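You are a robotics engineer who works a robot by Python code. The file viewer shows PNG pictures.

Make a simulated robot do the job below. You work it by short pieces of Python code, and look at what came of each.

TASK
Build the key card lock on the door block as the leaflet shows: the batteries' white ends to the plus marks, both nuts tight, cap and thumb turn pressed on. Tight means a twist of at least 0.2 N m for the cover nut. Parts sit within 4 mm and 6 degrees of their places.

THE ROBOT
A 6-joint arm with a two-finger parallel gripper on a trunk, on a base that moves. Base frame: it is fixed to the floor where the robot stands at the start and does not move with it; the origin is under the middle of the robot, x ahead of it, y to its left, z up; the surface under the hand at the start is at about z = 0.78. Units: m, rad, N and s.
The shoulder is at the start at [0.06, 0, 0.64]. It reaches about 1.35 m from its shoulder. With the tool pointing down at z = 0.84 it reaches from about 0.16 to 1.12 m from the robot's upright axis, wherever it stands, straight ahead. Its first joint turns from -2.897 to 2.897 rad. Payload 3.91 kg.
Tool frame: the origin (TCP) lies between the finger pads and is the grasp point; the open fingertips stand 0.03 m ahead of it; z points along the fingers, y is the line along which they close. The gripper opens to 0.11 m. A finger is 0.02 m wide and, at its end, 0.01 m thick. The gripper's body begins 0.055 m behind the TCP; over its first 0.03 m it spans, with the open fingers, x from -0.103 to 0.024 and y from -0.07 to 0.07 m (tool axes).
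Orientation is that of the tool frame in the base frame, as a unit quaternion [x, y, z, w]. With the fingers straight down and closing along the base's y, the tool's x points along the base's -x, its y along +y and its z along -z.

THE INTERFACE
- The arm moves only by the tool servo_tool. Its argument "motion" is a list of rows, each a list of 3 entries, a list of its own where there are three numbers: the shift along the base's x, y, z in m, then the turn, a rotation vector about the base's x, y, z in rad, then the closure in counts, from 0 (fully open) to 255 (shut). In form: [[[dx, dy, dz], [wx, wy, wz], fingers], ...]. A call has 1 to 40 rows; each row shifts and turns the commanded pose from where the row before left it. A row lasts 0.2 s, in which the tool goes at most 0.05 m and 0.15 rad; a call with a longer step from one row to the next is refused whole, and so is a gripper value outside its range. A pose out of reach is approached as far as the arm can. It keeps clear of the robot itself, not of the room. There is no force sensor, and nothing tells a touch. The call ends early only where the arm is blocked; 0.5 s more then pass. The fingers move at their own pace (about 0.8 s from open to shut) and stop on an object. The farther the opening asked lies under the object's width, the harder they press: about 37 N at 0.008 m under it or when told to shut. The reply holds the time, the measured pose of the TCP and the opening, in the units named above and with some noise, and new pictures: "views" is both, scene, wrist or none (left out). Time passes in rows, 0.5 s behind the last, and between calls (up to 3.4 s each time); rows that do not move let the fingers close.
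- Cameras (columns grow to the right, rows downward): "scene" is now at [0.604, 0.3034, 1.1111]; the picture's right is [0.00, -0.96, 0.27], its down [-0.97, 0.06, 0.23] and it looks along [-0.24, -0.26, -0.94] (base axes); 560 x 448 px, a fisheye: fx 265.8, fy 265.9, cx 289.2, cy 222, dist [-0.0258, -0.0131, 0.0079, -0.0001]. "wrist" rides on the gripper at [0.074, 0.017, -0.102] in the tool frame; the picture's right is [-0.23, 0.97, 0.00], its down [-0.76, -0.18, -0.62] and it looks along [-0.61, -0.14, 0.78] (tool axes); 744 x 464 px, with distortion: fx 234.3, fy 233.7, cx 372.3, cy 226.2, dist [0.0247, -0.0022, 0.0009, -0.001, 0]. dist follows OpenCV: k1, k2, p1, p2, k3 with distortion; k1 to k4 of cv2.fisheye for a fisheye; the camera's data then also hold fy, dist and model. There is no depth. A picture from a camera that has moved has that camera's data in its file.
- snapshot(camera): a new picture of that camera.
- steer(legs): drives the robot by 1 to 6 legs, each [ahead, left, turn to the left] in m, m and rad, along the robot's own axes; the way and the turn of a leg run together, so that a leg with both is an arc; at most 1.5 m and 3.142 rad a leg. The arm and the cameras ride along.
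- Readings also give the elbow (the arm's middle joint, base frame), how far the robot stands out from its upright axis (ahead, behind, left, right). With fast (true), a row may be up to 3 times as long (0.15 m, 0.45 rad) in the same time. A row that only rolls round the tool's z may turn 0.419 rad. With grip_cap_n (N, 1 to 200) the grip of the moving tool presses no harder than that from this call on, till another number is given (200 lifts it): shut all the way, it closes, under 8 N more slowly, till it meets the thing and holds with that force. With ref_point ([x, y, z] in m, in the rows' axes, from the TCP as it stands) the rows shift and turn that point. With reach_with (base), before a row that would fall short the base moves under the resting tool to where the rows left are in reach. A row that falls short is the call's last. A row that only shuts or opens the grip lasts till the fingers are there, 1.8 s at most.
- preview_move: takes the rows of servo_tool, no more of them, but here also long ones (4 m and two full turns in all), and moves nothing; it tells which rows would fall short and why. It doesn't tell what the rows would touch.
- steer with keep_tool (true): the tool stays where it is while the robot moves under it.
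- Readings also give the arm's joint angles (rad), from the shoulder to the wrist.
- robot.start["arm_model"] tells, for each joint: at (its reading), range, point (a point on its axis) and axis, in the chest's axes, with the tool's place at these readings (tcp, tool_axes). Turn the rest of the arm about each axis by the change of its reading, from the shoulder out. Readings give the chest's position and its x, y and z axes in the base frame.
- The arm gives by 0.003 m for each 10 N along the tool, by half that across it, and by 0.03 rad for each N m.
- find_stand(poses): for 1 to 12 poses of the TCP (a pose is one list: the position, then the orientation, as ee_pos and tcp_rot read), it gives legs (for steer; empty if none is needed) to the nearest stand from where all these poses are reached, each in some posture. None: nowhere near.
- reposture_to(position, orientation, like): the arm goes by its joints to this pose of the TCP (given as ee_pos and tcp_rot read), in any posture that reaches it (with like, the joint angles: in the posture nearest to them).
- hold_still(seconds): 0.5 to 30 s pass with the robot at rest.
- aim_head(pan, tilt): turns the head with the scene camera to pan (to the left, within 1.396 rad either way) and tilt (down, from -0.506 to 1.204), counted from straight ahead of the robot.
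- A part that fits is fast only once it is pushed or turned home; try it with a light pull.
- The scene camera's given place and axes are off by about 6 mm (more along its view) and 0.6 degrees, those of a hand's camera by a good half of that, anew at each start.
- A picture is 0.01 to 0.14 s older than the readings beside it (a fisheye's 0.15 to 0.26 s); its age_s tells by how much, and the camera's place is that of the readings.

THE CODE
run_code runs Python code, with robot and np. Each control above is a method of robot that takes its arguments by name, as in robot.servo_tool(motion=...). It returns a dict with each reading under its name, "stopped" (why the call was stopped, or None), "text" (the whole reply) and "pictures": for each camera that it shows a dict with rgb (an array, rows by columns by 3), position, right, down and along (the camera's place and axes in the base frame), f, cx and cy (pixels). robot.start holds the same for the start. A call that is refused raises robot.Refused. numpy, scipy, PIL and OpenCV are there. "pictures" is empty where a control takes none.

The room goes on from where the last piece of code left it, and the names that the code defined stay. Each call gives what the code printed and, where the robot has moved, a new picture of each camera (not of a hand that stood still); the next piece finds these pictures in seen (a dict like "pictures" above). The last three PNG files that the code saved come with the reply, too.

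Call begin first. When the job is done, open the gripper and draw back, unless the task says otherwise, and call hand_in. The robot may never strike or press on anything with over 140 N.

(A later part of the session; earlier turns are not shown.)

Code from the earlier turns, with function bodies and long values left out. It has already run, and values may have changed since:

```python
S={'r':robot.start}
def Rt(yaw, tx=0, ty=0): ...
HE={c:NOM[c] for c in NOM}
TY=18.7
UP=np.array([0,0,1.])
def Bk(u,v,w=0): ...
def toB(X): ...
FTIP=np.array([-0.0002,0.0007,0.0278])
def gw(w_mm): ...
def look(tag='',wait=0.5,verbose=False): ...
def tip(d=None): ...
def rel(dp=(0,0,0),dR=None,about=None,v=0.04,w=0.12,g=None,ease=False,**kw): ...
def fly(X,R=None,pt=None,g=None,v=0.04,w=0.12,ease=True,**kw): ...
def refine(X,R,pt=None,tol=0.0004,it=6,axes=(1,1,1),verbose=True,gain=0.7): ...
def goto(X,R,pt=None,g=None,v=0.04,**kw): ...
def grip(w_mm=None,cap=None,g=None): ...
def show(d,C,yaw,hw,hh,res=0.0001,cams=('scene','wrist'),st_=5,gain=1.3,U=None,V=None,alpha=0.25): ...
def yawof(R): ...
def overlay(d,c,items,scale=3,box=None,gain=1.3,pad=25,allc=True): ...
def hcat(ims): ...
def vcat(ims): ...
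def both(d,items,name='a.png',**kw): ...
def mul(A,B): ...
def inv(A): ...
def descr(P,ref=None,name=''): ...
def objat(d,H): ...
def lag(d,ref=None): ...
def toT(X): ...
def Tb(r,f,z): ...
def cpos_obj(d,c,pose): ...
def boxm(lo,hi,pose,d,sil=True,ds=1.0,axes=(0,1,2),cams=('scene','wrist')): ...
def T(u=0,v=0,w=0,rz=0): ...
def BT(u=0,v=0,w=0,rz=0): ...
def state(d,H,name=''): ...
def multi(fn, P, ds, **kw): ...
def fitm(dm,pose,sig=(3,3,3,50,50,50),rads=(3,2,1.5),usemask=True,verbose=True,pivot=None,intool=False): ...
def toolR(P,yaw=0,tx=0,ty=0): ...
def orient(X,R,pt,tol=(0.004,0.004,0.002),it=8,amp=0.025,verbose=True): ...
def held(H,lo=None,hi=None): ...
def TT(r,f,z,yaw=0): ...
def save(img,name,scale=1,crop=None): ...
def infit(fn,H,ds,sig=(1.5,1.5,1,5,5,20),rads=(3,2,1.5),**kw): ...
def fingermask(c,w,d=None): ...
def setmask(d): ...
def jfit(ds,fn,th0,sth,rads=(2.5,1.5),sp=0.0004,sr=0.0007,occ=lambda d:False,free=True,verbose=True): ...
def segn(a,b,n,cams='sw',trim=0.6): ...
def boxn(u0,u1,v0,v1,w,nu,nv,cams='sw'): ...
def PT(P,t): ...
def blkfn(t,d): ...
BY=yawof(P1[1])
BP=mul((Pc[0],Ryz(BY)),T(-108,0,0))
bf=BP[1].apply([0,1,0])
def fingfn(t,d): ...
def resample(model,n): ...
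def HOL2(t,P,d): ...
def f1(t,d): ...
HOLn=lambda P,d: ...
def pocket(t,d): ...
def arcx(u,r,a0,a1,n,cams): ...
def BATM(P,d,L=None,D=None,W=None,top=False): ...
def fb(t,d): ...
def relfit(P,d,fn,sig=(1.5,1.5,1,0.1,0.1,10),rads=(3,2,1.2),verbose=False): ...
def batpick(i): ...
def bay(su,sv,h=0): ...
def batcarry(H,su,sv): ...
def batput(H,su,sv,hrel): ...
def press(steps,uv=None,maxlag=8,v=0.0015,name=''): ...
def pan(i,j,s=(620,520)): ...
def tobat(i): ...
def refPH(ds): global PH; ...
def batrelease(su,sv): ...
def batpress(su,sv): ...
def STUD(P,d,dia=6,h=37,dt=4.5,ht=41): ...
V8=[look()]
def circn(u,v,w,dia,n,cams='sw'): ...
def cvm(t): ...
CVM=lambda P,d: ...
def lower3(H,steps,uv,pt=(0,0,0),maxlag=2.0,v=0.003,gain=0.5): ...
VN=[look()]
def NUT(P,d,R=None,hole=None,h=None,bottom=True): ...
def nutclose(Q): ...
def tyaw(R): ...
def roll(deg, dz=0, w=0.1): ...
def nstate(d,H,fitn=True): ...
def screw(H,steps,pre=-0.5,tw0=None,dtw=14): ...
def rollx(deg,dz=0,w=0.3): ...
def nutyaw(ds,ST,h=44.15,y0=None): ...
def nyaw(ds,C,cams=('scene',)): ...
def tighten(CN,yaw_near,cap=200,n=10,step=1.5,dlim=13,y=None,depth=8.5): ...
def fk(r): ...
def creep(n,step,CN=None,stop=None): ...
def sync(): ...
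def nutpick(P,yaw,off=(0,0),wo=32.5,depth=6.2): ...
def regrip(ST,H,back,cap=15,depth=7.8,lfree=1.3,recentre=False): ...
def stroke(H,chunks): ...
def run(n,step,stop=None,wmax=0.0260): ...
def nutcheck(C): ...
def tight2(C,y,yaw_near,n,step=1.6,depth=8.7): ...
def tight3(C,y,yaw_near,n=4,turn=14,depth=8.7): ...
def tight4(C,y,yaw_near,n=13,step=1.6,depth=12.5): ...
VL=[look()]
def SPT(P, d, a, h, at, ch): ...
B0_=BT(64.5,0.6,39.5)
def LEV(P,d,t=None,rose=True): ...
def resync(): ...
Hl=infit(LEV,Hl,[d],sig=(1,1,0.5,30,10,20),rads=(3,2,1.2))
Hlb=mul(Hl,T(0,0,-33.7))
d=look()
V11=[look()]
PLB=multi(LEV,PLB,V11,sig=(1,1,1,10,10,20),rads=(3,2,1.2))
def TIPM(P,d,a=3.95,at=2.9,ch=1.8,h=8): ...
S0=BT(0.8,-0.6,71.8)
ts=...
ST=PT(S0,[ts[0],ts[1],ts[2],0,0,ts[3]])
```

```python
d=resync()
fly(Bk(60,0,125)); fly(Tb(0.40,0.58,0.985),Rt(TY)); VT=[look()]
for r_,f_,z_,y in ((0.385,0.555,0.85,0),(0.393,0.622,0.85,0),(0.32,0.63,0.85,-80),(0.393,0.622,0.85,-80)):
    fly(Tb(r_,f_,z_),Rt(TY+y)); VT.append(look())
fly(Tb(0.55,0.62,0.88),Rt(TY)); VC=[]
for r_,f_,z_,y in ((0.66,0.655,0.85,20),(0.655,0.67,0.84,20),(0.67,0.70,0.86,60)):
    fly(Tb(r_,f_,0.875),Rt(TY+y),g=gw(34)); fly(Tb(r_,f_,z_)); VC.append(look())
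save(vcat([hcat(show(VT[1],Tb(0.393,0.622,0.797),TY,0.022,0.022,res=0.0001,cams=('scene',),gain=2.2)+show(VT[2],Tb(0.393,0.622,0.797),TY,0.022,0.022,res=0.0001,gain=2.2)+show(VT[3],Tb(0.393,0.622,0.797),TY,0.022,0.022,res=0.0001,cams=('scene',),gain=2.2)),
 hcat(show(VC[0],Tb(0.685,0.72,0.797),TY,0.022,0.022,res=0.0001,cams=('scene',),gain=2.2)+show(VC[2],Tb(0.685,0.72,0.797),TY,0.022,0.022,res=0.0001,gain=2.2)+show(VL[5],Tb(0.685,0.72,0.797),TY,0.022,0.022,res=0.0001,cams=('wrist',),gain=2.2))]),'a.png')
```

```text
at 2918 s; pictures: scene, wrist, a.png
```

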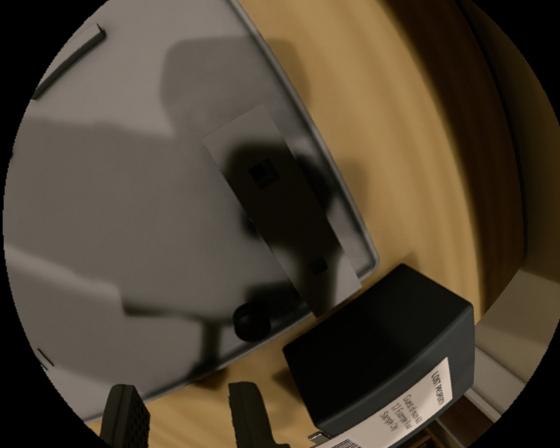

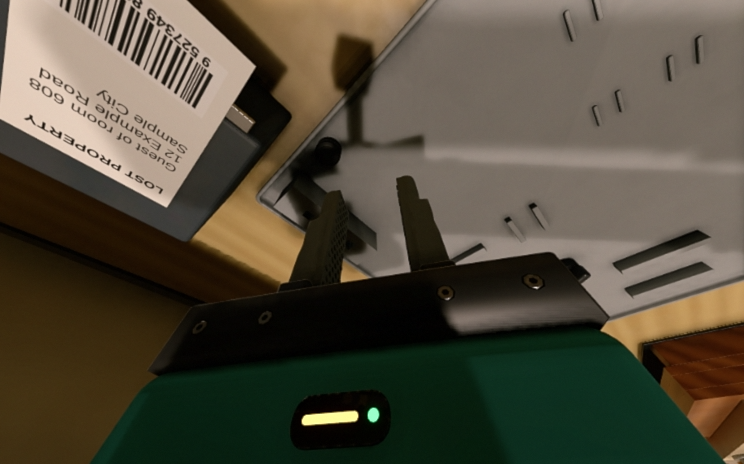

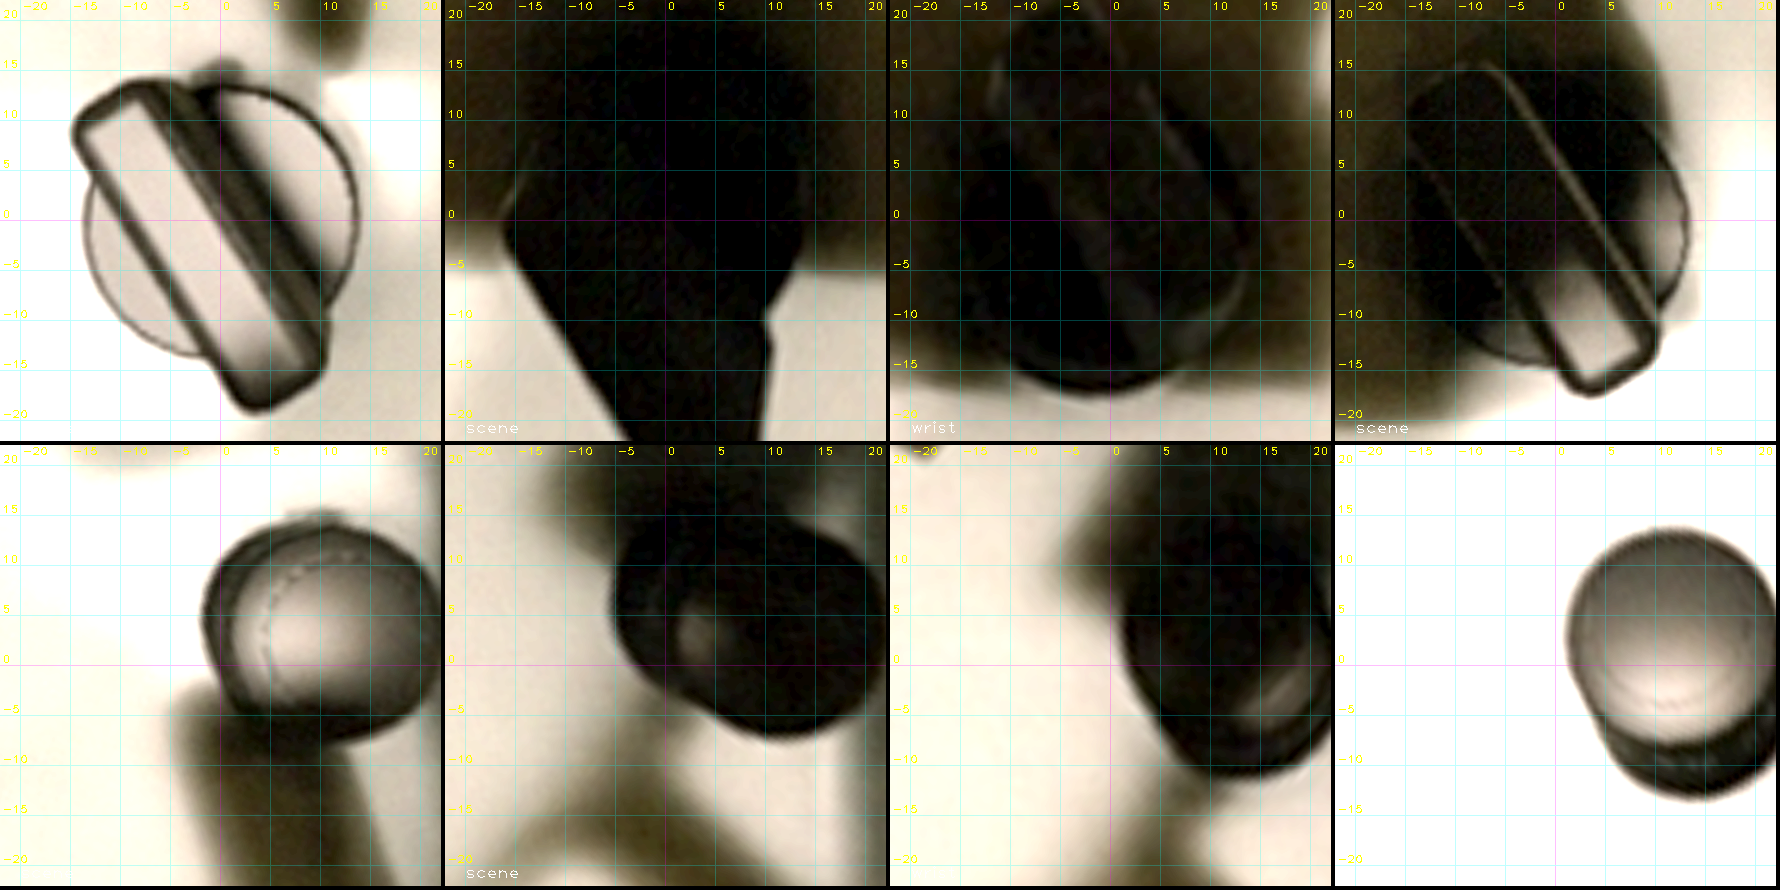

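```python
def arcz(r,z,a0,a1,n,cams):
    an=np.linspace(a0,a1,n); return [dict(P=np.c_[r*np.cos(an),r*np.sin(an),0*an+z]/1000,T=np.c_[-np.sin(an),np.cos(an),0*an],cams=cams)]
def cylsil(P,d,dia,z0,z1,neartop=False):
    m=[]; r=dia/2
    for c in HE:
        e=cpos_obj(d,c,P); L=np.hypot(e[0],e[1]); a=np.arctan2(e[1],e[0])
        if L>16:
            h=np.arccos(min(1,12/L)); m+=arcz(r,z1,a+h,a-h+2*np.pi,36,c[0])+arcz(r,z0,a-h,a+h,26,c[0])
            if neartop: m+=arcz(r,z1,a-h,a+h,20,c[0])
            for s in(-1,1): m+=segn((r*np.cos(a+s*h),r*np.sin(a+s*h),z0),(r*np.cos(a+s*h),r*np.sin(a+s*h),z1),6,c[0])
        else: m+=arcz(r,z1,0,2*np.pi,50,c[0])
    return m
CD=[21.3,12.]
CAPM=lambda P,d,t=None: cylsil(P,d,(t if t is not None else CD)[0],-(t if t is not None else CD)[1],0)
PCP=TT(0.6965,0.723,0.797,0)
dsC=VC+VL[2:]
tcp_=jfit(dsC,lambda t,d:[(CAPM(PCP,d,t[3:]),PT(PCP,[*t[:3],0,0,0]))],[0,0,0]+CD,[2,2,2,1,2],rads=(3,2,1.2))
PCP=PT(PCP,[*tcp_[:3],0,0,0]); CD=list(tcp_[3:]); print(toT(PCP[0]))
TD=[27.5,12.,4.5,14.,18.]   # base dia, base height, rib half width, rib half length, rib height; origin at the base's top
def THM(P,d,t=None):
    t=TD if t is None else t; m=[]
    for x in cylsil(P,d,t[0],-t[1],0): m.append(x)
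    for c in HE:
        e=cpos_obj(d,c,P); lo=np.array([-4.5,-14,0]); hi=np.array([4.5,14,18]); LO=np.array([-t[2],-t[3],0]); HI=np.array([t[2],t[3],t[4]])
        for a in (0,1,2):
            i,j=[k for k in range(3) if k!=a]
            for si in(0,1):
                for sj in(0,1):
                    if a!=2 and sj==0: continue
                    fi=(e[i]>hi[i]) if si else (e[i]<lo[i]); fj=(e[j]>hi[j]) if sj else (e[j]<lo[j])
                    if fi!=fj:
                        A=LO.copy();A[i]=HI[i] if si else LO[i];A[j]=HI[j] if sj else LO[j];Bq=A.copy();Bq[a]=HI[a]
                        A[i]-=0.45*(2*si-1);Bq[i]=A[i];A[j]-=0.45*(2*sj-1);Bq[j]=A[j]
                        m+=segn(A,Bq,(5,22,12)[a],c[0],2)
    return m
PTH=TT(0.393,0.622,0.797,31.7)
dsT=VT+[V8[1],V8[2],V8[4],V8[5],VN[3],VN[4]]
tt_=jfit(dsT,lambda t,d:[(THM(PTH,d,t[4:]),PT(PTH,[*t[:3],0,0,t[3]]))],[0,0,0,0]+TD,[2,2,2,50,1,2,1,1,3],rads=(4,3,2,1.2))
PTH=PT(PTH,[*tt_[:3],0,0,tt_[3]]); TD=list(tt_[4:]); print(toT(PTH[0]),yawof(PTH[1])-TY)
save(vcat([hcat([overlay(x,c,[(CAPM(PCP,x),PCP,(255,0,255))],scale=5,allc=False,pad=12,gain=2) for x,c in((VC[0],'scene'),(VC[1],'scene'),(VC[2],'scene'),(VL[5],'scene'),(VL[5],'wrist'),(VC[1],'wrist'))]),
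 hcat([overlay(x,c,[(THM(PTH,x),PTH,(255,0,255))],scale=3.6,allc=False,pad=10,gain=2) for x,c in((VT[1],'scene'),(V8[4],'scene'),(V8[5],'scene'),(V8[5],'wrist'),(VN[4],'wrist'),(VT[4],'scene'))])]),'a.png')
```

```text
n 813 med 0.106 inl 1.0 
 th [ 0.5   0.04  0.27 21.59 11.63] 
 sd [0.16 0.16 0.19 0.05 0.15]
 pose dev rms [0.37 0.36 0.34 0.09 0.08 0.08]
[0.697  0.723  0.7973]
n 2012 med 0.17 inl 0.91 
 th [-0.09 -0.29 -0.16  6.29 27.73 11.18  4.69 15.41 16.89] 
 sd [0.13 0.13 0.16 2.33 0.05 0.14 0.03 0.04 0.11]
 pose dev rms [0.41 0.41 0.3  0.14 0.1  0.14]
[0.3931 0.6217 0.7968] 32.06057199153592
at 2918 s; pictures: a.png
```

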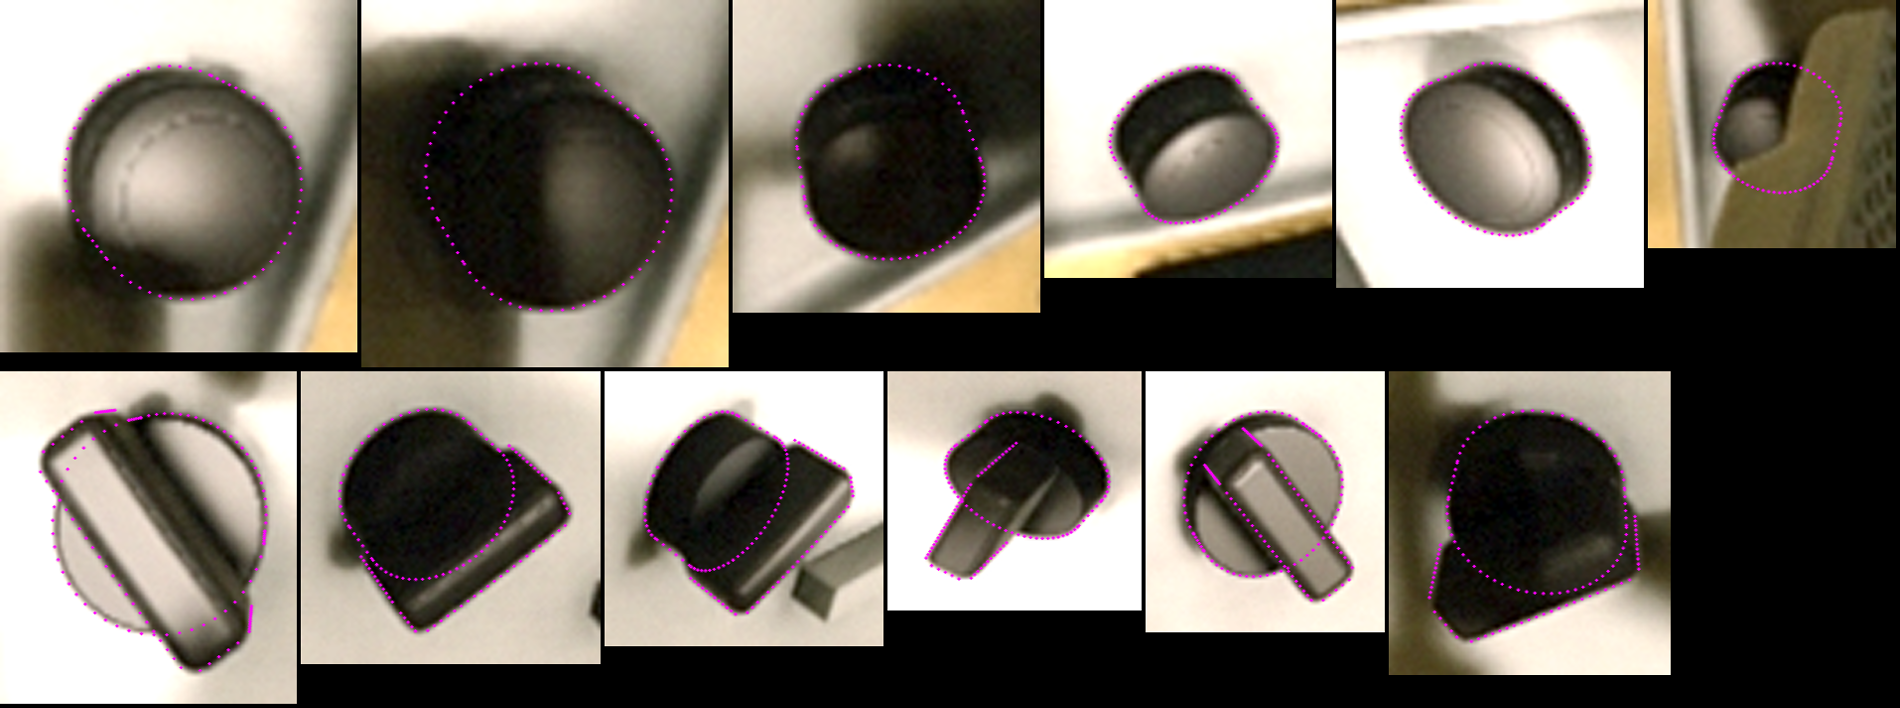

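```python
R=toolR(PCP,90); fly(Tb(0.68,0.71,0.87),R,g=gw(29)); 
d=goto(mul(PCP,T(0,0,30))[0],R,it=1,v=0.01); print(S['r']['joint angles'])
d=goto(mul(PCP,T(0,0,6))[0],R,it=1,v=0.008)
d=orient(mul(PCP,T(0,0,6))[0],R,FTIP,tol=(0.006,0.006,0.03),it=2,amp=0.02)
Q=relfit(PCP,d,CAPM,sig=(1,1,0.5,0.1,0.1,0.1),verbose=True); descr(Q,PCP,'seen')
both(d,[(CAPM(Q,d),Q,(255,0,255))],allc=False,gain=2.5)
```

```text
it 1 err mm [ 0.52 -0.65  0.44] mrad [-0.2  6.9  2.3] cmd-meas [-1.1  1.1 -0.8] nloc 0 w 0.0287
[0.468, 0.654, 0.0, 1.026, -0.003, 1.463, -2.367]
it 1 err mm [ 0.15 -1.13 -0.32] mrad [-0.3  7.3  1.6] cmd-meas [-0.8  1.7 -0.2] nloc 0 w 0.0287
  orient [-0.3  7.4  1.6]
  orient [-3.4 -1.4  1.9]
fit n 78 med 0.3 inl 0.79 dx [ 0.02  0.02 -0.63 -0.   -0.   -0.  ] sd [0.09 0.1  0.12 0.1  0.1  0.1 ]
seen pos mm [ 0.02  0.02 -0.63] rot mrad [-0. -0. -0.]
at 2930 s; pictures: scene, wrist, a.png
```

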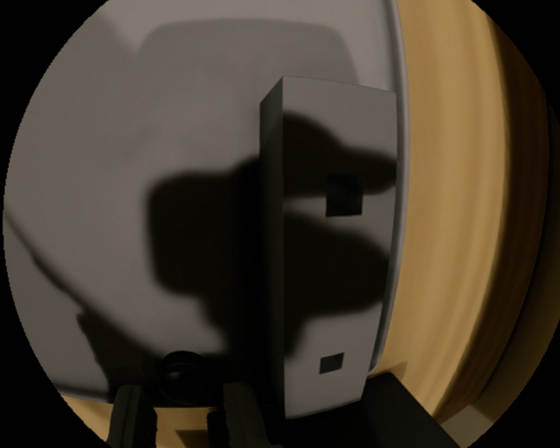

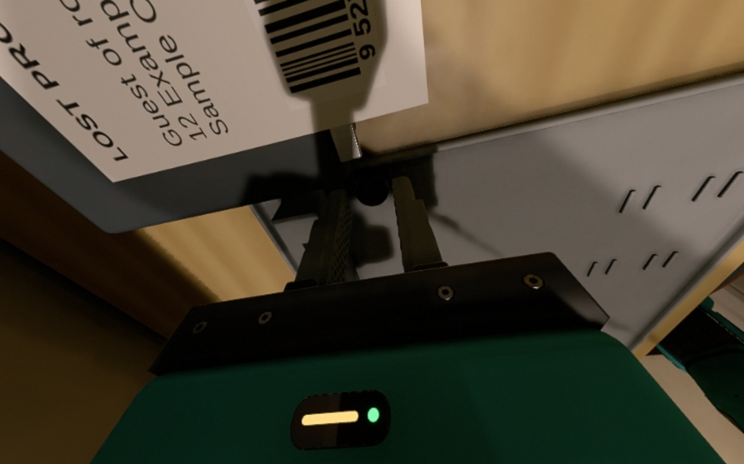

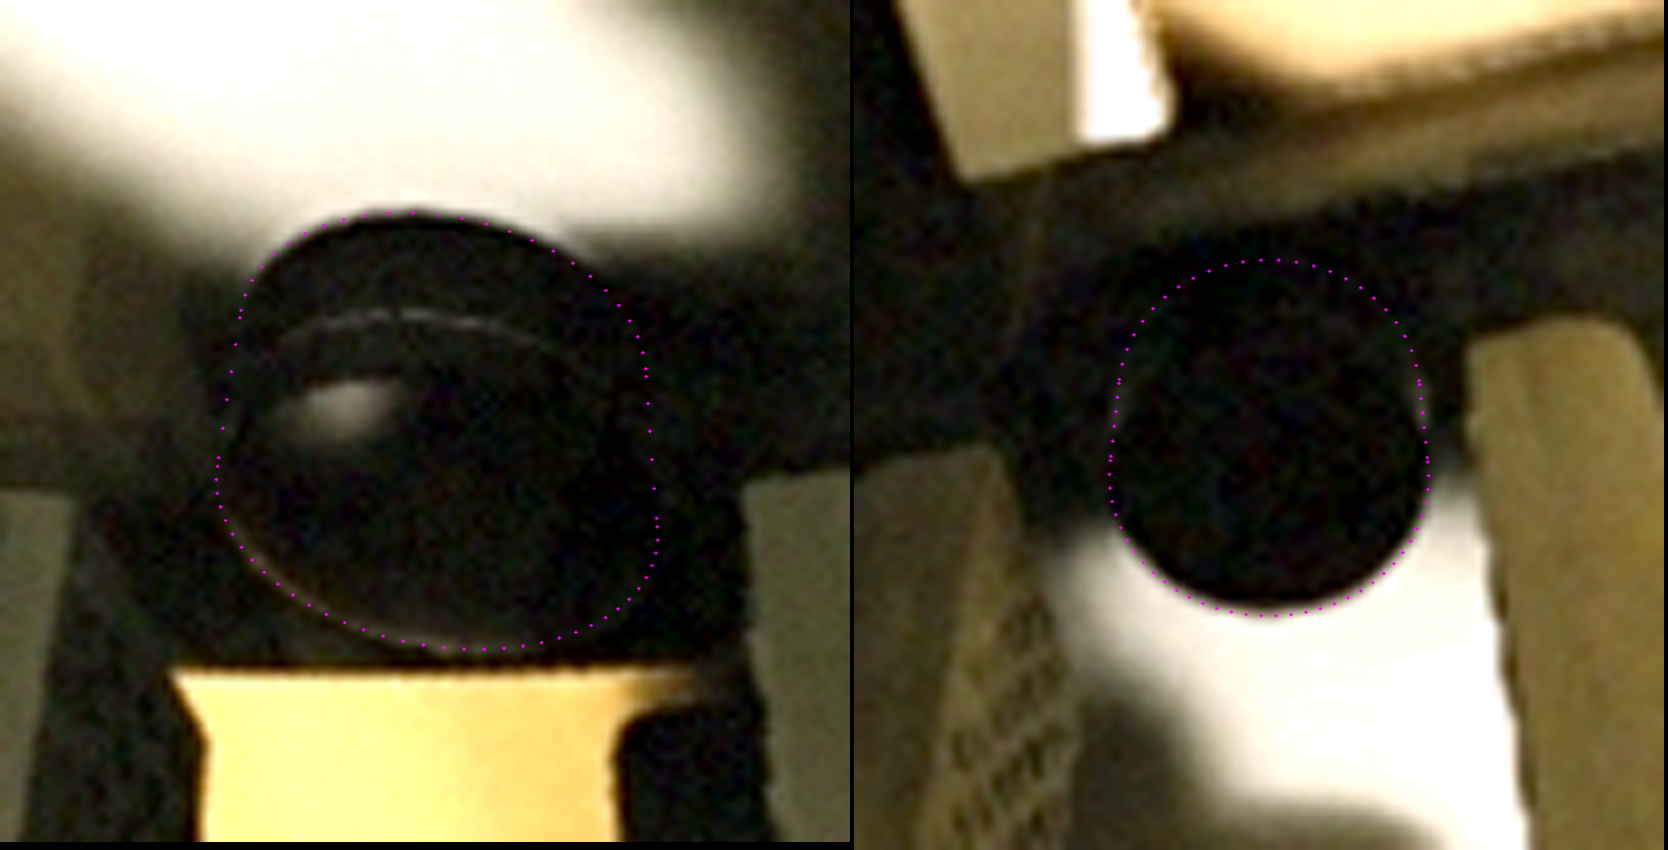

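```python
Q=mul(PCP,T(0,0,-0.3)); d=goto(mul(Q,T(0,0,-2))[0],R,it=2,v=0.004); l0=lag(d)[0][2]; ok=True
for s in (2.3,2.3,2.2):
    rel([0,0,-s/1000],v=0.002); d=look(); print((mul(inv(Q),(tip(d),Q[1]))[0]*1000).round(2),lag(d)[0].round(1))
    if l0-lag(d)[0][2]>2: print('contact'); ok=False; break
if ok:
    d=refine(mul(Q,T(0,0,-8.8))[0],R,it=2,tol=0.0006)
    w=grip(g=255,cap=200); d=look(); Hc_=mul(inv(d['pose']),Q); Hc_=(np.array([Hc_[0][0],FTIP[1],Hc_[0][2]]),Hc_[1]); print(w,(Hc_[0]-FTIP)*1000)
    rel([0,0,0.05],v=0.01); fly(Tb(0.60,0.64,0.90)); dA=look(); fly(Tb(0.55,0.60,0.985),Rt(TY+30)); dB=look()
    Hc2=infit(CAPM,Hc_,[dA,dB],sig=(1,1,1,8,8,0.1),rads=(3,2,1.2)); print((Hc2[0]-FTIP)*1000)
    save(hcat([overlay(x,c,[(CAPM(objat(x,Hc2),x),objat(x,Hc2),(255,0,255))],scale=5,allc=False,gain=2,pad=14) for x in (dA,dB) for c in HE]),'a.png')
```

```text
it 2 err mm [-0.45 -0.54 -0.67] mrad [-4.5  7.9  2.1] cmd-meas [0.5 1.2 0.5] nloc 0 w 0.0287
[-0.48  0.78 -4.46] [-0.1 -0.3 -0. ]
[ 0.47  0.29 -6.33] [-1.1  0.  -0.5]
[ 0.85 -0.57 -9.76] [-1.6  0.8  0.8]
it 2 err mm [0.59 0.91 0.44] mrad [-5.2  7.8  2.3] cmd-meas [-0.8 -0.3 -0.3] nloc 0 w 0.0287
0.0205 [-0.1328  0.     -7.9616]
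fit n 128 med 0.15 inl 0.91 dx [ 0.25  0.    0.58 -1.23 -8.31 -0.  ] sd [0.07 0.11 0.06 7.69 7.   0.1 ]
in-hand change pos mm [0.25 0.   0.58] rot mrad [-1.2 -8.3 -0. ]
[ 0.1213 -0.0031 -8.5408]
at 2950 s; pictures: scene, wrist, a.png
```

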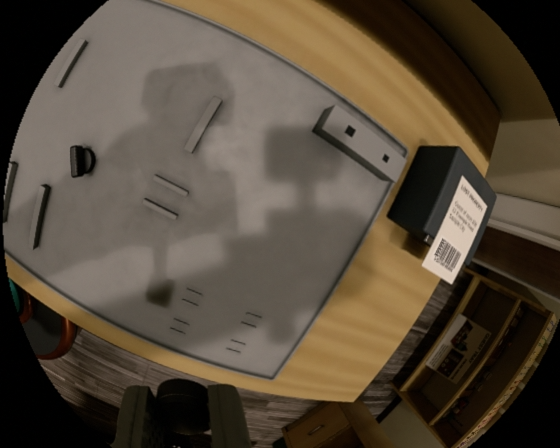

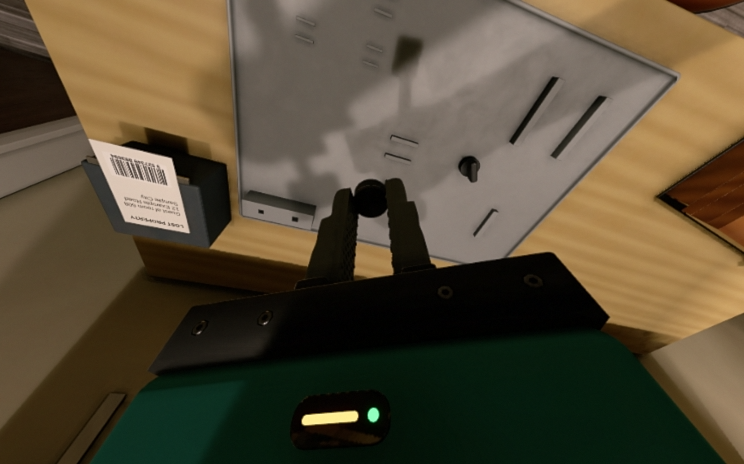

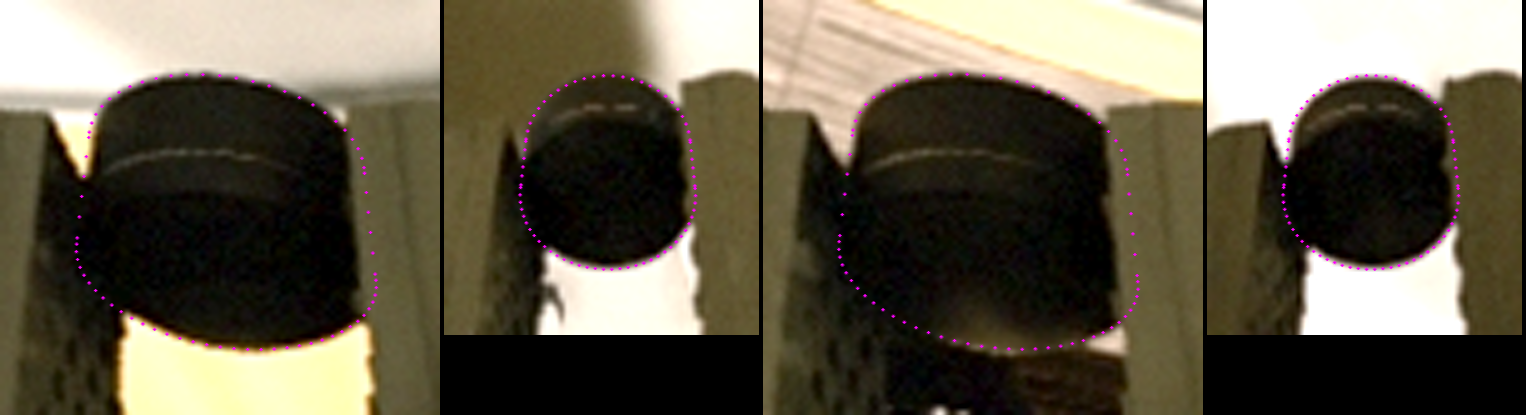

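```python
Hcp=(Hc2[0],Hc_[1]); 
Hcb=mul(Hcp,T(0,0,-11.8)); held(Hcp,(-11,-11,-12),(11,11,1))
uvS=toB(ST[0])[:2]
fly(Bk(200,20,130),Rt(BY),pt=Hcb[0]); fly(Bk(*uvS,105),pt=Hcb[0])
X=Bk(*uvS,76); R=Rt(BY); d=goto(X,R,Hcb[0],it=1,v=0.01)
d=orient(X,R,Hcb[0],tol=(0.005,0.005,0.03),it=3,amp=0.02)
infit(CAPM,Hcp,[d],sig=(1,1,1,8,8,0.1),rads=(3,2,1.2))
d=refine(X,R,Hcb[0],tol=0.0003,it=6,axes=(1,1,0.3))
d,ok=lower3(Hcb,[2,1.5,1.3,1.3,1.3,1.3,1.3,1.3,1.3,1.3,1.3],uvS,maxlag=2.0,v=0.002)
```

```text
it 1 err mm [0.55 0.36 0.08] mrad [6.3 5.  2.5] cmd-meas [-1.  -0.5 -0.4] nloc -1 w 0.0205
  orient [6.3 5.  2.5]
  orient [-0.9  0.4  2.5]
fit n 47 med 0.21 inl 0.94 dx [-0.03  0.03  0.03 -0.03 -2.19 -0.  ] sd [0.13 0.16 0.12 7.88 7.76 0.1 ]
in-hand change pos mm [-0.03  0.03  0.03] rot mrad [-0.  -2.2 -0. ]
it 5 err mm [ 0.28 -0.18 -0.7 ] mrad [-0.7  0.6  2.5] cmd-meas [-1.1  0.6  0. ] nloc -1 w 0.0205
 obj [ 1.41 -0.86 73.73] rot [    2.3    -1.9 -1570.4] lag [-1.1 -0.2 -0.4] [ 3.2 -4.1 -2.6] w 0.0205
 obj [ 0.8  -0.56 71.91] rot [    2.8    -1.4 -1570.6] lag [-0.7 -0.2 -0.1] [ 2.5 -4.2 -2.4] w 0.0205
 obj [ 1.03 -0.47 71.52] rot [    2.9    -1.2 -1570.4] lag [-0.9 -0.1 -1. ] [ 2.3 -4.3 -2.6] w 0.0205
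 obj [ 1.32 -0.41 70.14] rot [    3.1    -0.4 -1570.3] lag [-1.2 -0.1 -0.9] [ 1.6 -4.6 -2.7] w 0.0205
 obj [ 1.53 -0.32 68.74] rot [    3.4    -0.2 -1570.2] lag [-1.6 -0.1 -0.8] [ 1.3 -4.5 -2.8] w 0.0205
 obj [ 0.78 -0.22 68.38] rot [    3.3    -0.2 -1570.2] lag [-1.2 -0.1 -1.7] [ 1.4 -4.6 -2.8] w 0.0205
 obj [ 0.99 -0.14 67.03] rot [    3.4     0.1 -1570.1] lag [-1.3 -0.2 -1.7] [ 1.2 -4.7 -2.9] w 0.0205
 obj [ 0.51  0.11 65.32] rot [    2.8    -0.6 -1570.2] lag [-0.9 -0.5 -1.3] [ 2.  -4.7 -2.8] w 0.0205
 obj [ 0.69  0.19 63.93] rot [    2.8    -0.9 -1570.1] lag [-0.8 -0.8 -1.2] [ 2.2 -4.5 -2.9] w 0.0205
 obj [ 0.93 -0.72 62.99] rot [    2.7    -0.7 -1570.1] lag [-0.9 -0.1 -1.6] [ 2.1 -4.7 -2.9] w 0.0205
 obj [ 1.14 -0.69 62.86] rot [    2.4    -0.2 -1570. ] lag [-1.2  0.1 -2.7] [ 2.  -5.2 -3. ] w 0.0205
at 2981 s; pictures: scene, wrist
```

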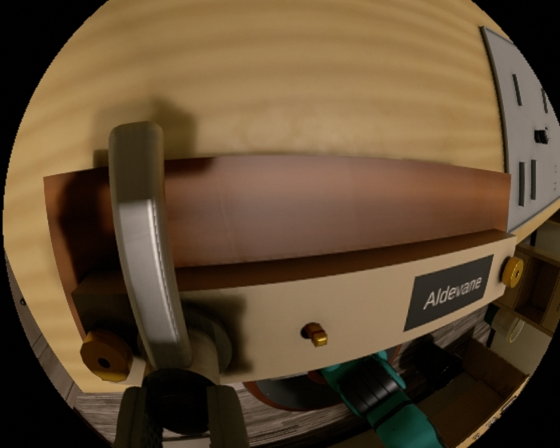

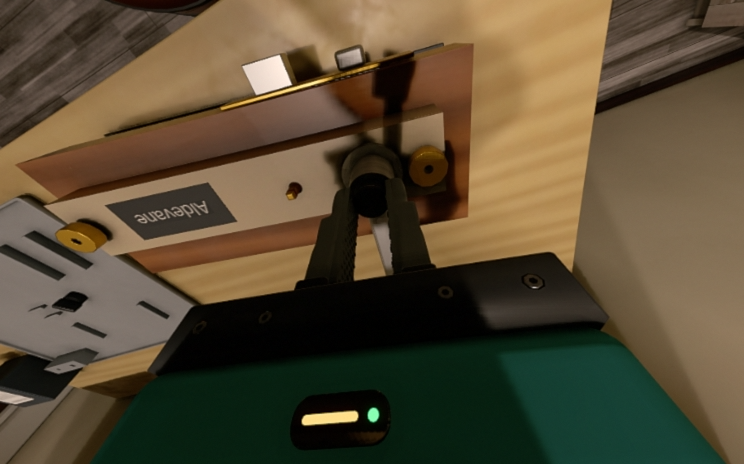

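```python
def cstate(d,H,fn,sig=(1,1,1.5,8,8,0.1)):
    H2=fitm([(d,fn(objat(d,H),d))],H,sig=sig,rads=(3,2,1.2),intool=True,verbose=False); Q=mul(inv(H),H2)
    l=lag(d); print('part',toB(objat(d,H2)[0]).round(2),'hand-based %.2f'%toB(objat(d,H)[0])[2],'slip',(Q[0]*1000).round(2),'lag',l[0].round(1)); return l[0][2]
cstate(d,Hcp,CAPM)
for s in (1.3,1.3,1.3,1.3):
    rel([0,0,-s/1000],v=0.002); d=look(); cstate(d,Hcp,CAPM)
both(d,[(CAPM(objat(d,Hcp),d),objat(d,Hcp),(255,0,255)),(LEV(PLB,d,rose=False)[:1],PLB,(0,255,0))],allc=False,gain=2.5)
```

```text
part [ 0.92 -0.69 74.81] hand-based 74.66 slip [-0.02 -0.2   0.15] lag [-1.2  0.1 -2.7]
part [ 0.92 -0.65 74.79] hand-based 74.60 slip [-0.04 -0.21  0.18] lag [-1.2  0.1 -4. ]
part [ 0.97 -0.64 74.82] hand-based 74.66 slip [-0.03 -0.2   0.16] lag [-1.2  0.1 -5.3]
part [-0.01  0.14 74.75] hand-based 74.62 slip [-0.08 -0.23  0.14] lag [-0.3 -0.6 -6.6]
part [ 0.2  -0.02 74.77] hand-based 74.60 slip [-0.04 -0.21  0.17] lag [-0.4 -0.5 -7.9]
at 2984 s; pictures: scene, wrist, a.png
```

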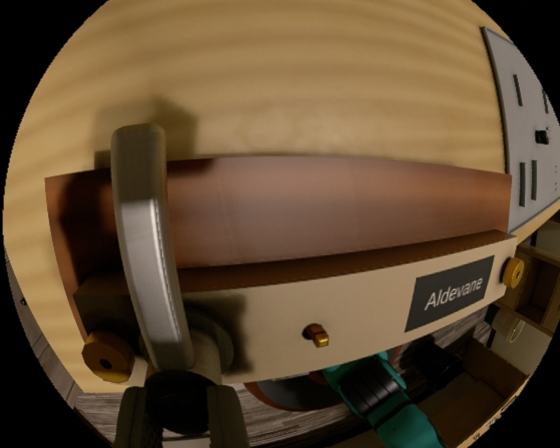

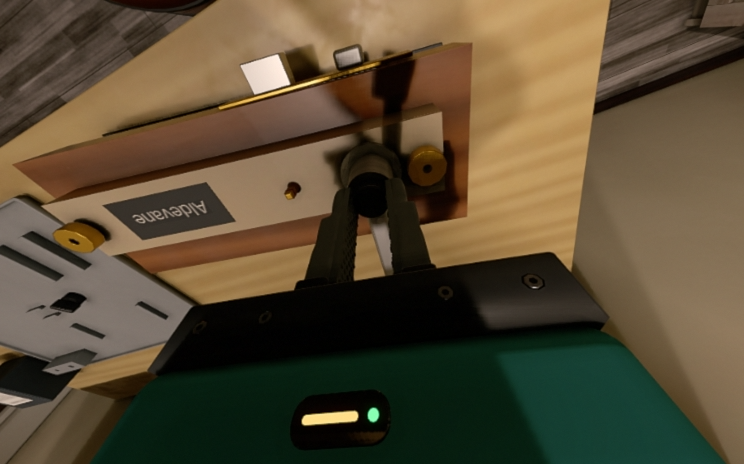

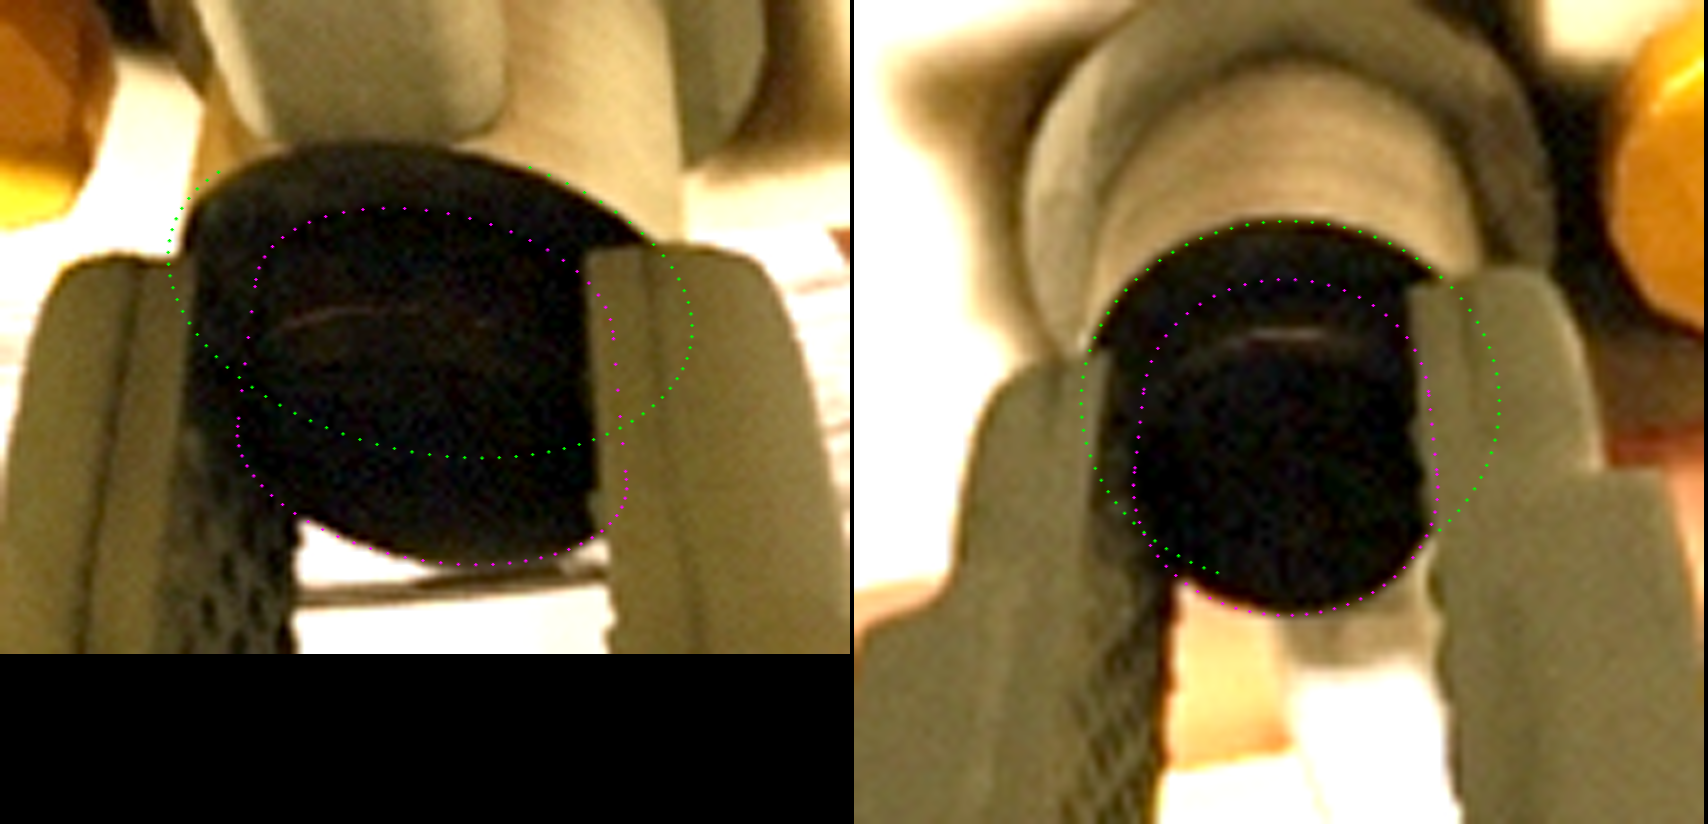

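```python
rel([0,0,0.0035],v=0.002); rel([0,0,0.0035],v=0.002); d=look(); cstate(d,Hcp,CAPM)
for s in (1,1,1):
    rel([0,0,s/1000],v=0.002); d=look(); l=cstate(d,Hcp,CAPM)
    if l>1.6 or toB(objat(d,Hcp)[0])[2]>76.2: break
```

```text
part [ 0.48 -0.46 75.19] hand-based 75.01 slip [-0.01 -0.19  0.18] lag [-0.7 -0.1 -1.3]
part [-0.09 -0.17 75.24] hand-based 75.04 slip [-0.04 -0.18  0.19] lag [-0.1 -0.4 -0.3]
part [ 0.16 -0.05 76.6 ] hand-based 76.45 slip [-0.04 -0.2   0.15] lag [-0.4 -0.5 -0.7]
at 2988 s; pictures: scene, wrist
```

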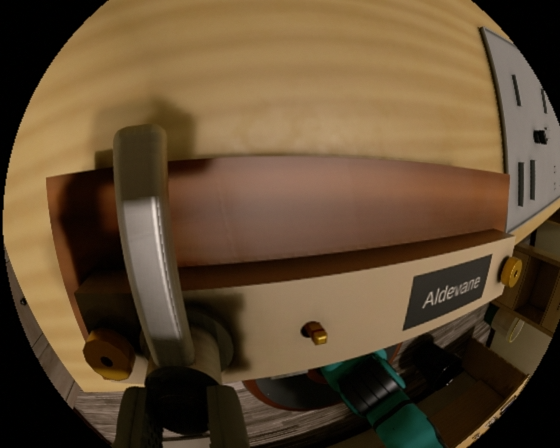

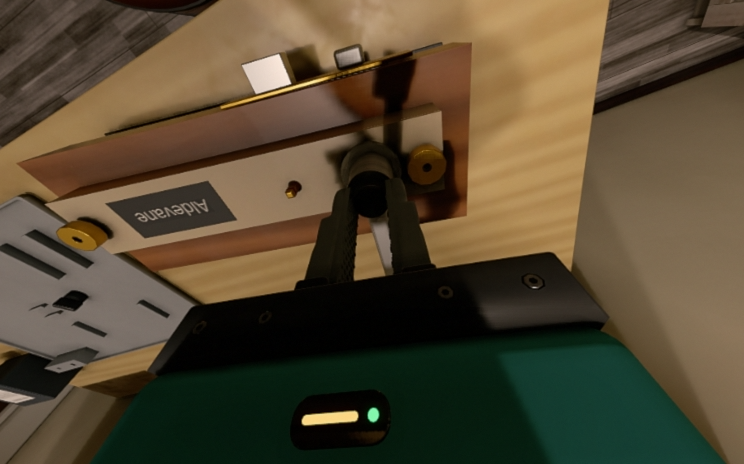

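```python
out=[]
for s in (0.6,-0.6,-0.6,-0.6,0.6,0.6,0.6,-0.6,-0.6,-0.6,0.6,0.6,0.6,-0.6,-0.6,-0.6):
    rel([0,0,s/1000],v=0.002); d=look(); l=lag(d)[0][2]; z=toB(objat(d,Hcb)[0])[2]; out.append((s,z+l,z,l))
for o in out: print('%+.1f cmd %.2f pos %.2f lag %.2f'%o)
```

```text
+0.6 cmd 64.53 pos 65.13 lag -0.60
-0.6 cmd 63.93 pos 64.56 lag -0.63
-0.6 cmd 63.33 pos 64.57 lag -1.24
-0.6 cmd 62.73 pos 64.02 lag -1.29
+0.6 cmd 63.33 pos 64.51 lag -1.18
+0.6 cmd 63.93 pos 64.97 lag -1.04
+0.6 cmd 64.53 pos 64.95 lag -0.42
-0.6 cmd 63.93 pos 64.97 lag -1.04
-0.6 cmd 63.33 pos 64.40 lag -1.07
-0.6 cmd 62.73 pos 63.90 lag -1.17
+0.6 cmd 63.33 pos 65.86 lag -2.53
+0.6 cmd 63.93 pos 66.19 lag -2.26
+0.6 cmd 64.53 pos 66.60 lag -2.06
-0.6 cmd 63.93 pos 66.17 lag -2.24
-0.6 cmd 63.33 pos 65.71 lag -2.38
-0.6 cmd 62.73 pos 65.26 lag -2.52
at 3003 s; pictures: scene, wrist
```

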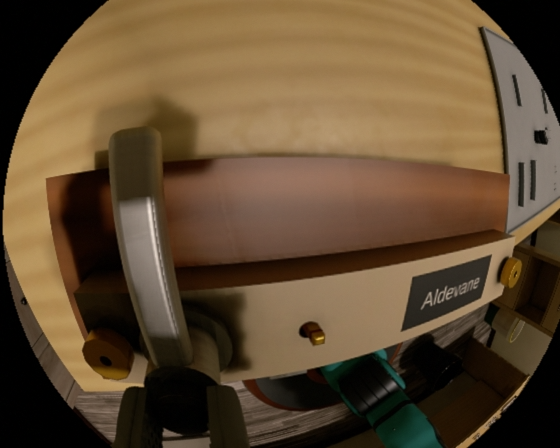

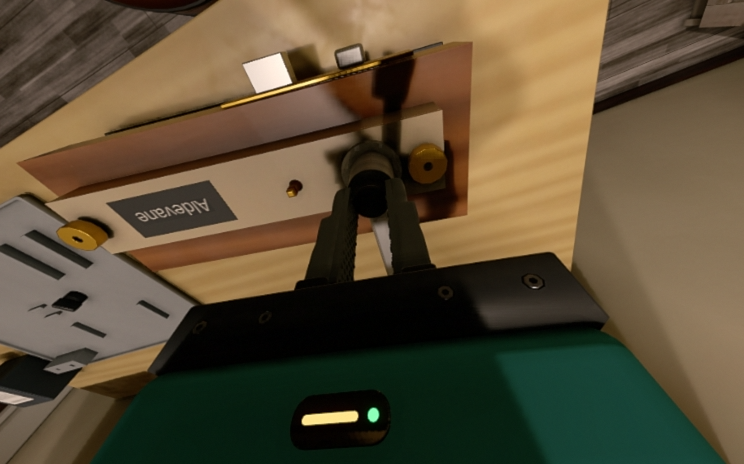

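```python
for s in (2,2,2,2):
    rel([0,0,-s/1000],v=0.002); d=look(); cstate(d,Hcp,CAPM)
rel([0,0,0.0035],v=0.002); rel([0,0,0.003],v=0.002); d=look(); cstate(d,Hcp,CAPM)
grip(29); held(None); rel([0,0,0.02],v=0.008); V12=[look()]; fly(Bk(0,-55,105),g=gw(50)); V12.append(look()); fly(Bk(60,-20,105),Rt(BY+70)); V12.append(look())
fly(Bk(64,-60,75),Rt(BY)); V12.append(look()); fly(Bk(64,8,70)); V12.append(look())
PCB_=multi(CAPM,BT(0.5,-0.3,74.7),V12,sig=(1,1,1,5,5,0.1),rads=(3,2,1.2)); descr(PCB_,BP,'cap')
PLB=multi(LEV,PLB,V12,sig=(1,1,1,10,10,20),rads=(3,2,1.2)); descr(PLB,BP,'lever')
tb_=jfit(V12[1:]+V11[3:],lambda t,d:[(SPT(B0_,d,t[6],9,t[7],1),PT(B0_,t[:6]))],[0.5,0,1,0,0,0]+[3,2],[1,1,1,10,10,60,.2,1],free=False,rads=(3,2,1.2)); BRT=PT(B0_,tb_[:6]); descr(BRT,BP,'brass top')
save(hcat([overlay(x,c,[(CAPM(PCB_,x),PCB_,(255,0,255))],scale=4,allc=False,pad=25,gain=1.8) for x,c in((V12[0],'scene'),(V12[1],'scene'),(V12[2],'scene'),(V12[4],'wrist'))]),'a.png')
```

```text
part [ 1.16  0.32 75.16] hand-based 75.00 slip [-0.05 -0.23  0.17] lag [-1.4 -0.9 -2.5]
part [ 0.55 -0.39 75.18] hand-based 74.98 slip [-0.02 -0.21  0.2 ] lag [-0.8 -0.2 -4.5]
part [ 0.8  -0.24 75.16] hand-based 74.95 slip [-0.04 -0.21  0.2 ] lag [-1.  -0.3 -6.4]
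part [ 1.12 -0.21 75.08] hand-based 74.89 slip [-0.02 -0.21  0.2 ] lag [-1.3 -0.4 -8.4]
part [ 1.19  0.05 75.14] hand-based 74.96 slip [-0.05 -0.23  0.17] lag [-1.4 -0.6 -1.9]
fit n 511 med 0.22 inl 0.96 dx [ 0.94  0.49  0.37 -0.07  2.03 -0.  ] sd [0.04 0.05 0.06 4.53 4.23 0.1 ]
cap pos mm [ 1.44  0.19 75.07] rot mrad [-0.1  2.  -0. ]
fit n 1381 med 0.28 inl 0.88 dx [ 0.57 -0.53 -0.06 -1.3  -0.77 17.23] sd [0.03 0.03 0.05 1.46 2.01 0.61]
lever pos mm [ 0.79  0.03 62.71] rot mrad [-1.5  0.5 18.4]
n 555 med 0.293 inl 0.85 
 th [ 0.95 -0.36  1.35 14.53  4.27  1.98  2.91  2.34] 
 sd [ 0.04  0.04  0.08  7.8   8.27 20.2   0.04  0.03]
brass top pos mm [65.45  0.24 40.85] rot mrad [14.5  4.3  2. ]
at 3025 s; pictures: scene, wrist, a.png
```

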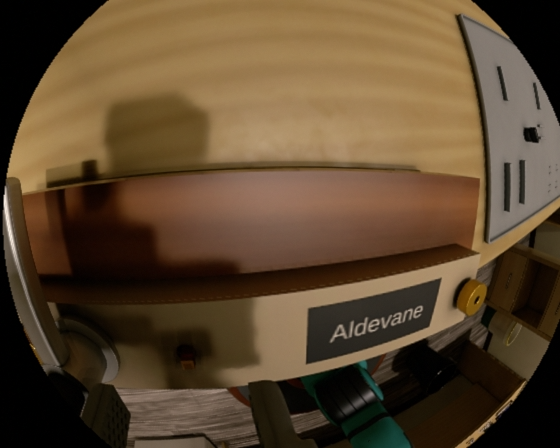

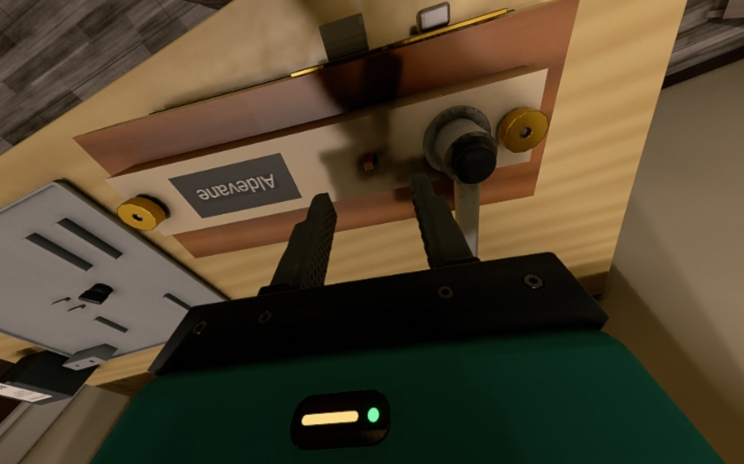

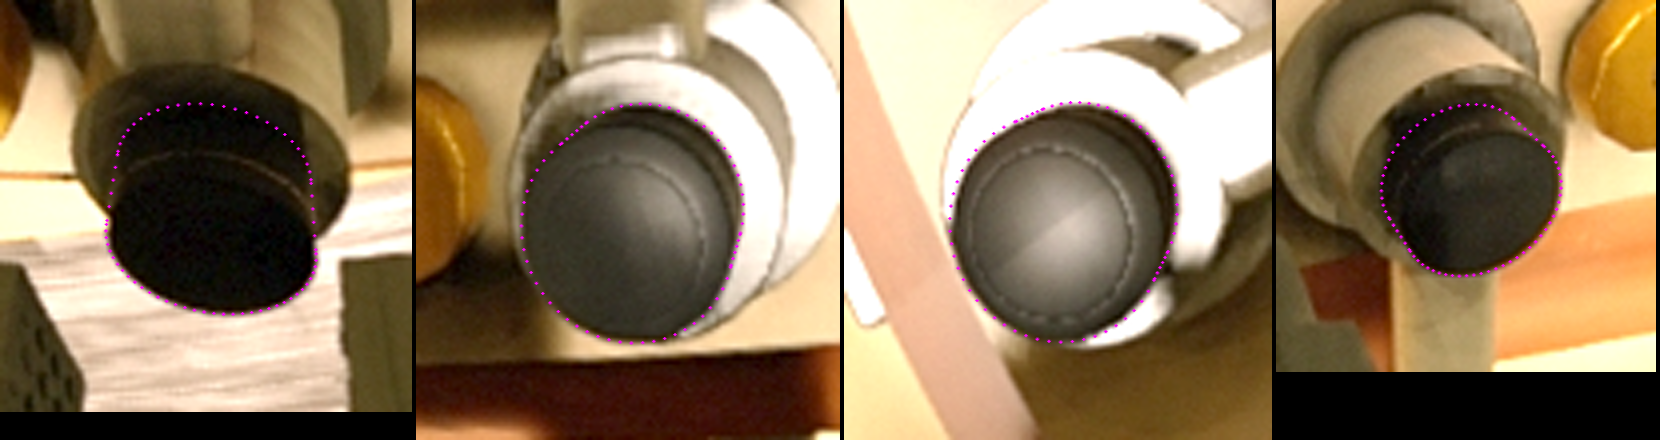

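```python
d=resync(); fly(Bk(90,5,120)); R=toolR(PTH,0); fly(Tb(0.38,0.60,0.98),R,g=gw(20)); fly(mul(PTH,T(0,0,60))[0]); d=look()
Q=relfit(PTH,d,THM,sig=(1.5,1.5,0.7,0.1,0.1,30),verbose=True); descr(Q,PTH,'seen')
d=goto(mul(Q,T(0,0,24))[0],R,it=1,v=0.01); d=orient(mul(Q,T(0,0,24))[0],R,FTIP,tol=(0.005,0.005,0.012),it=3,amp=0.02)
Q2=relfit(Q,d,THM,sig=(1,1,0.5,0.1,0.1,20),verbose=True); descr(Q2,PTH,'seen')
both(d,[(THM(Q2,d),Q2,(255,0,255))],allc=False,gain=2.5)
```

```text
fit n 188 med 0.14 inl 0.91 dx [-0.11  0.56 -0.1   0.    0.   17.51] sd [0.05 0.09 0.14 0.1  0.1  5.52]
seen pos mm [-0.11  0.56 -0.1 ] rot mrad [ 0.   0.  17.5]
it 1 err mm [-0.02 -0.32  0.01] mrad [6.2 5.9 0.3] cmd-meas [ 1.  -0.3 -2.1] nloc 0 w 0.0196
  orient [6.3 5.9 0.3]
  orient [1.9 0.1 0.9]
fit n 147 med 0.18 inl 0.96 dx [-0.05 -0.86 -0.11  0.    0.    5.64] sd [0.05 0.09 0.1  0.1  0.1  5.49]
seen pos mm [-0.15 -0.3  -0.2 ] rot mrad [ 0.   0.  23.1]
at 3042 s; pictures: scene, wrist, a.png
```

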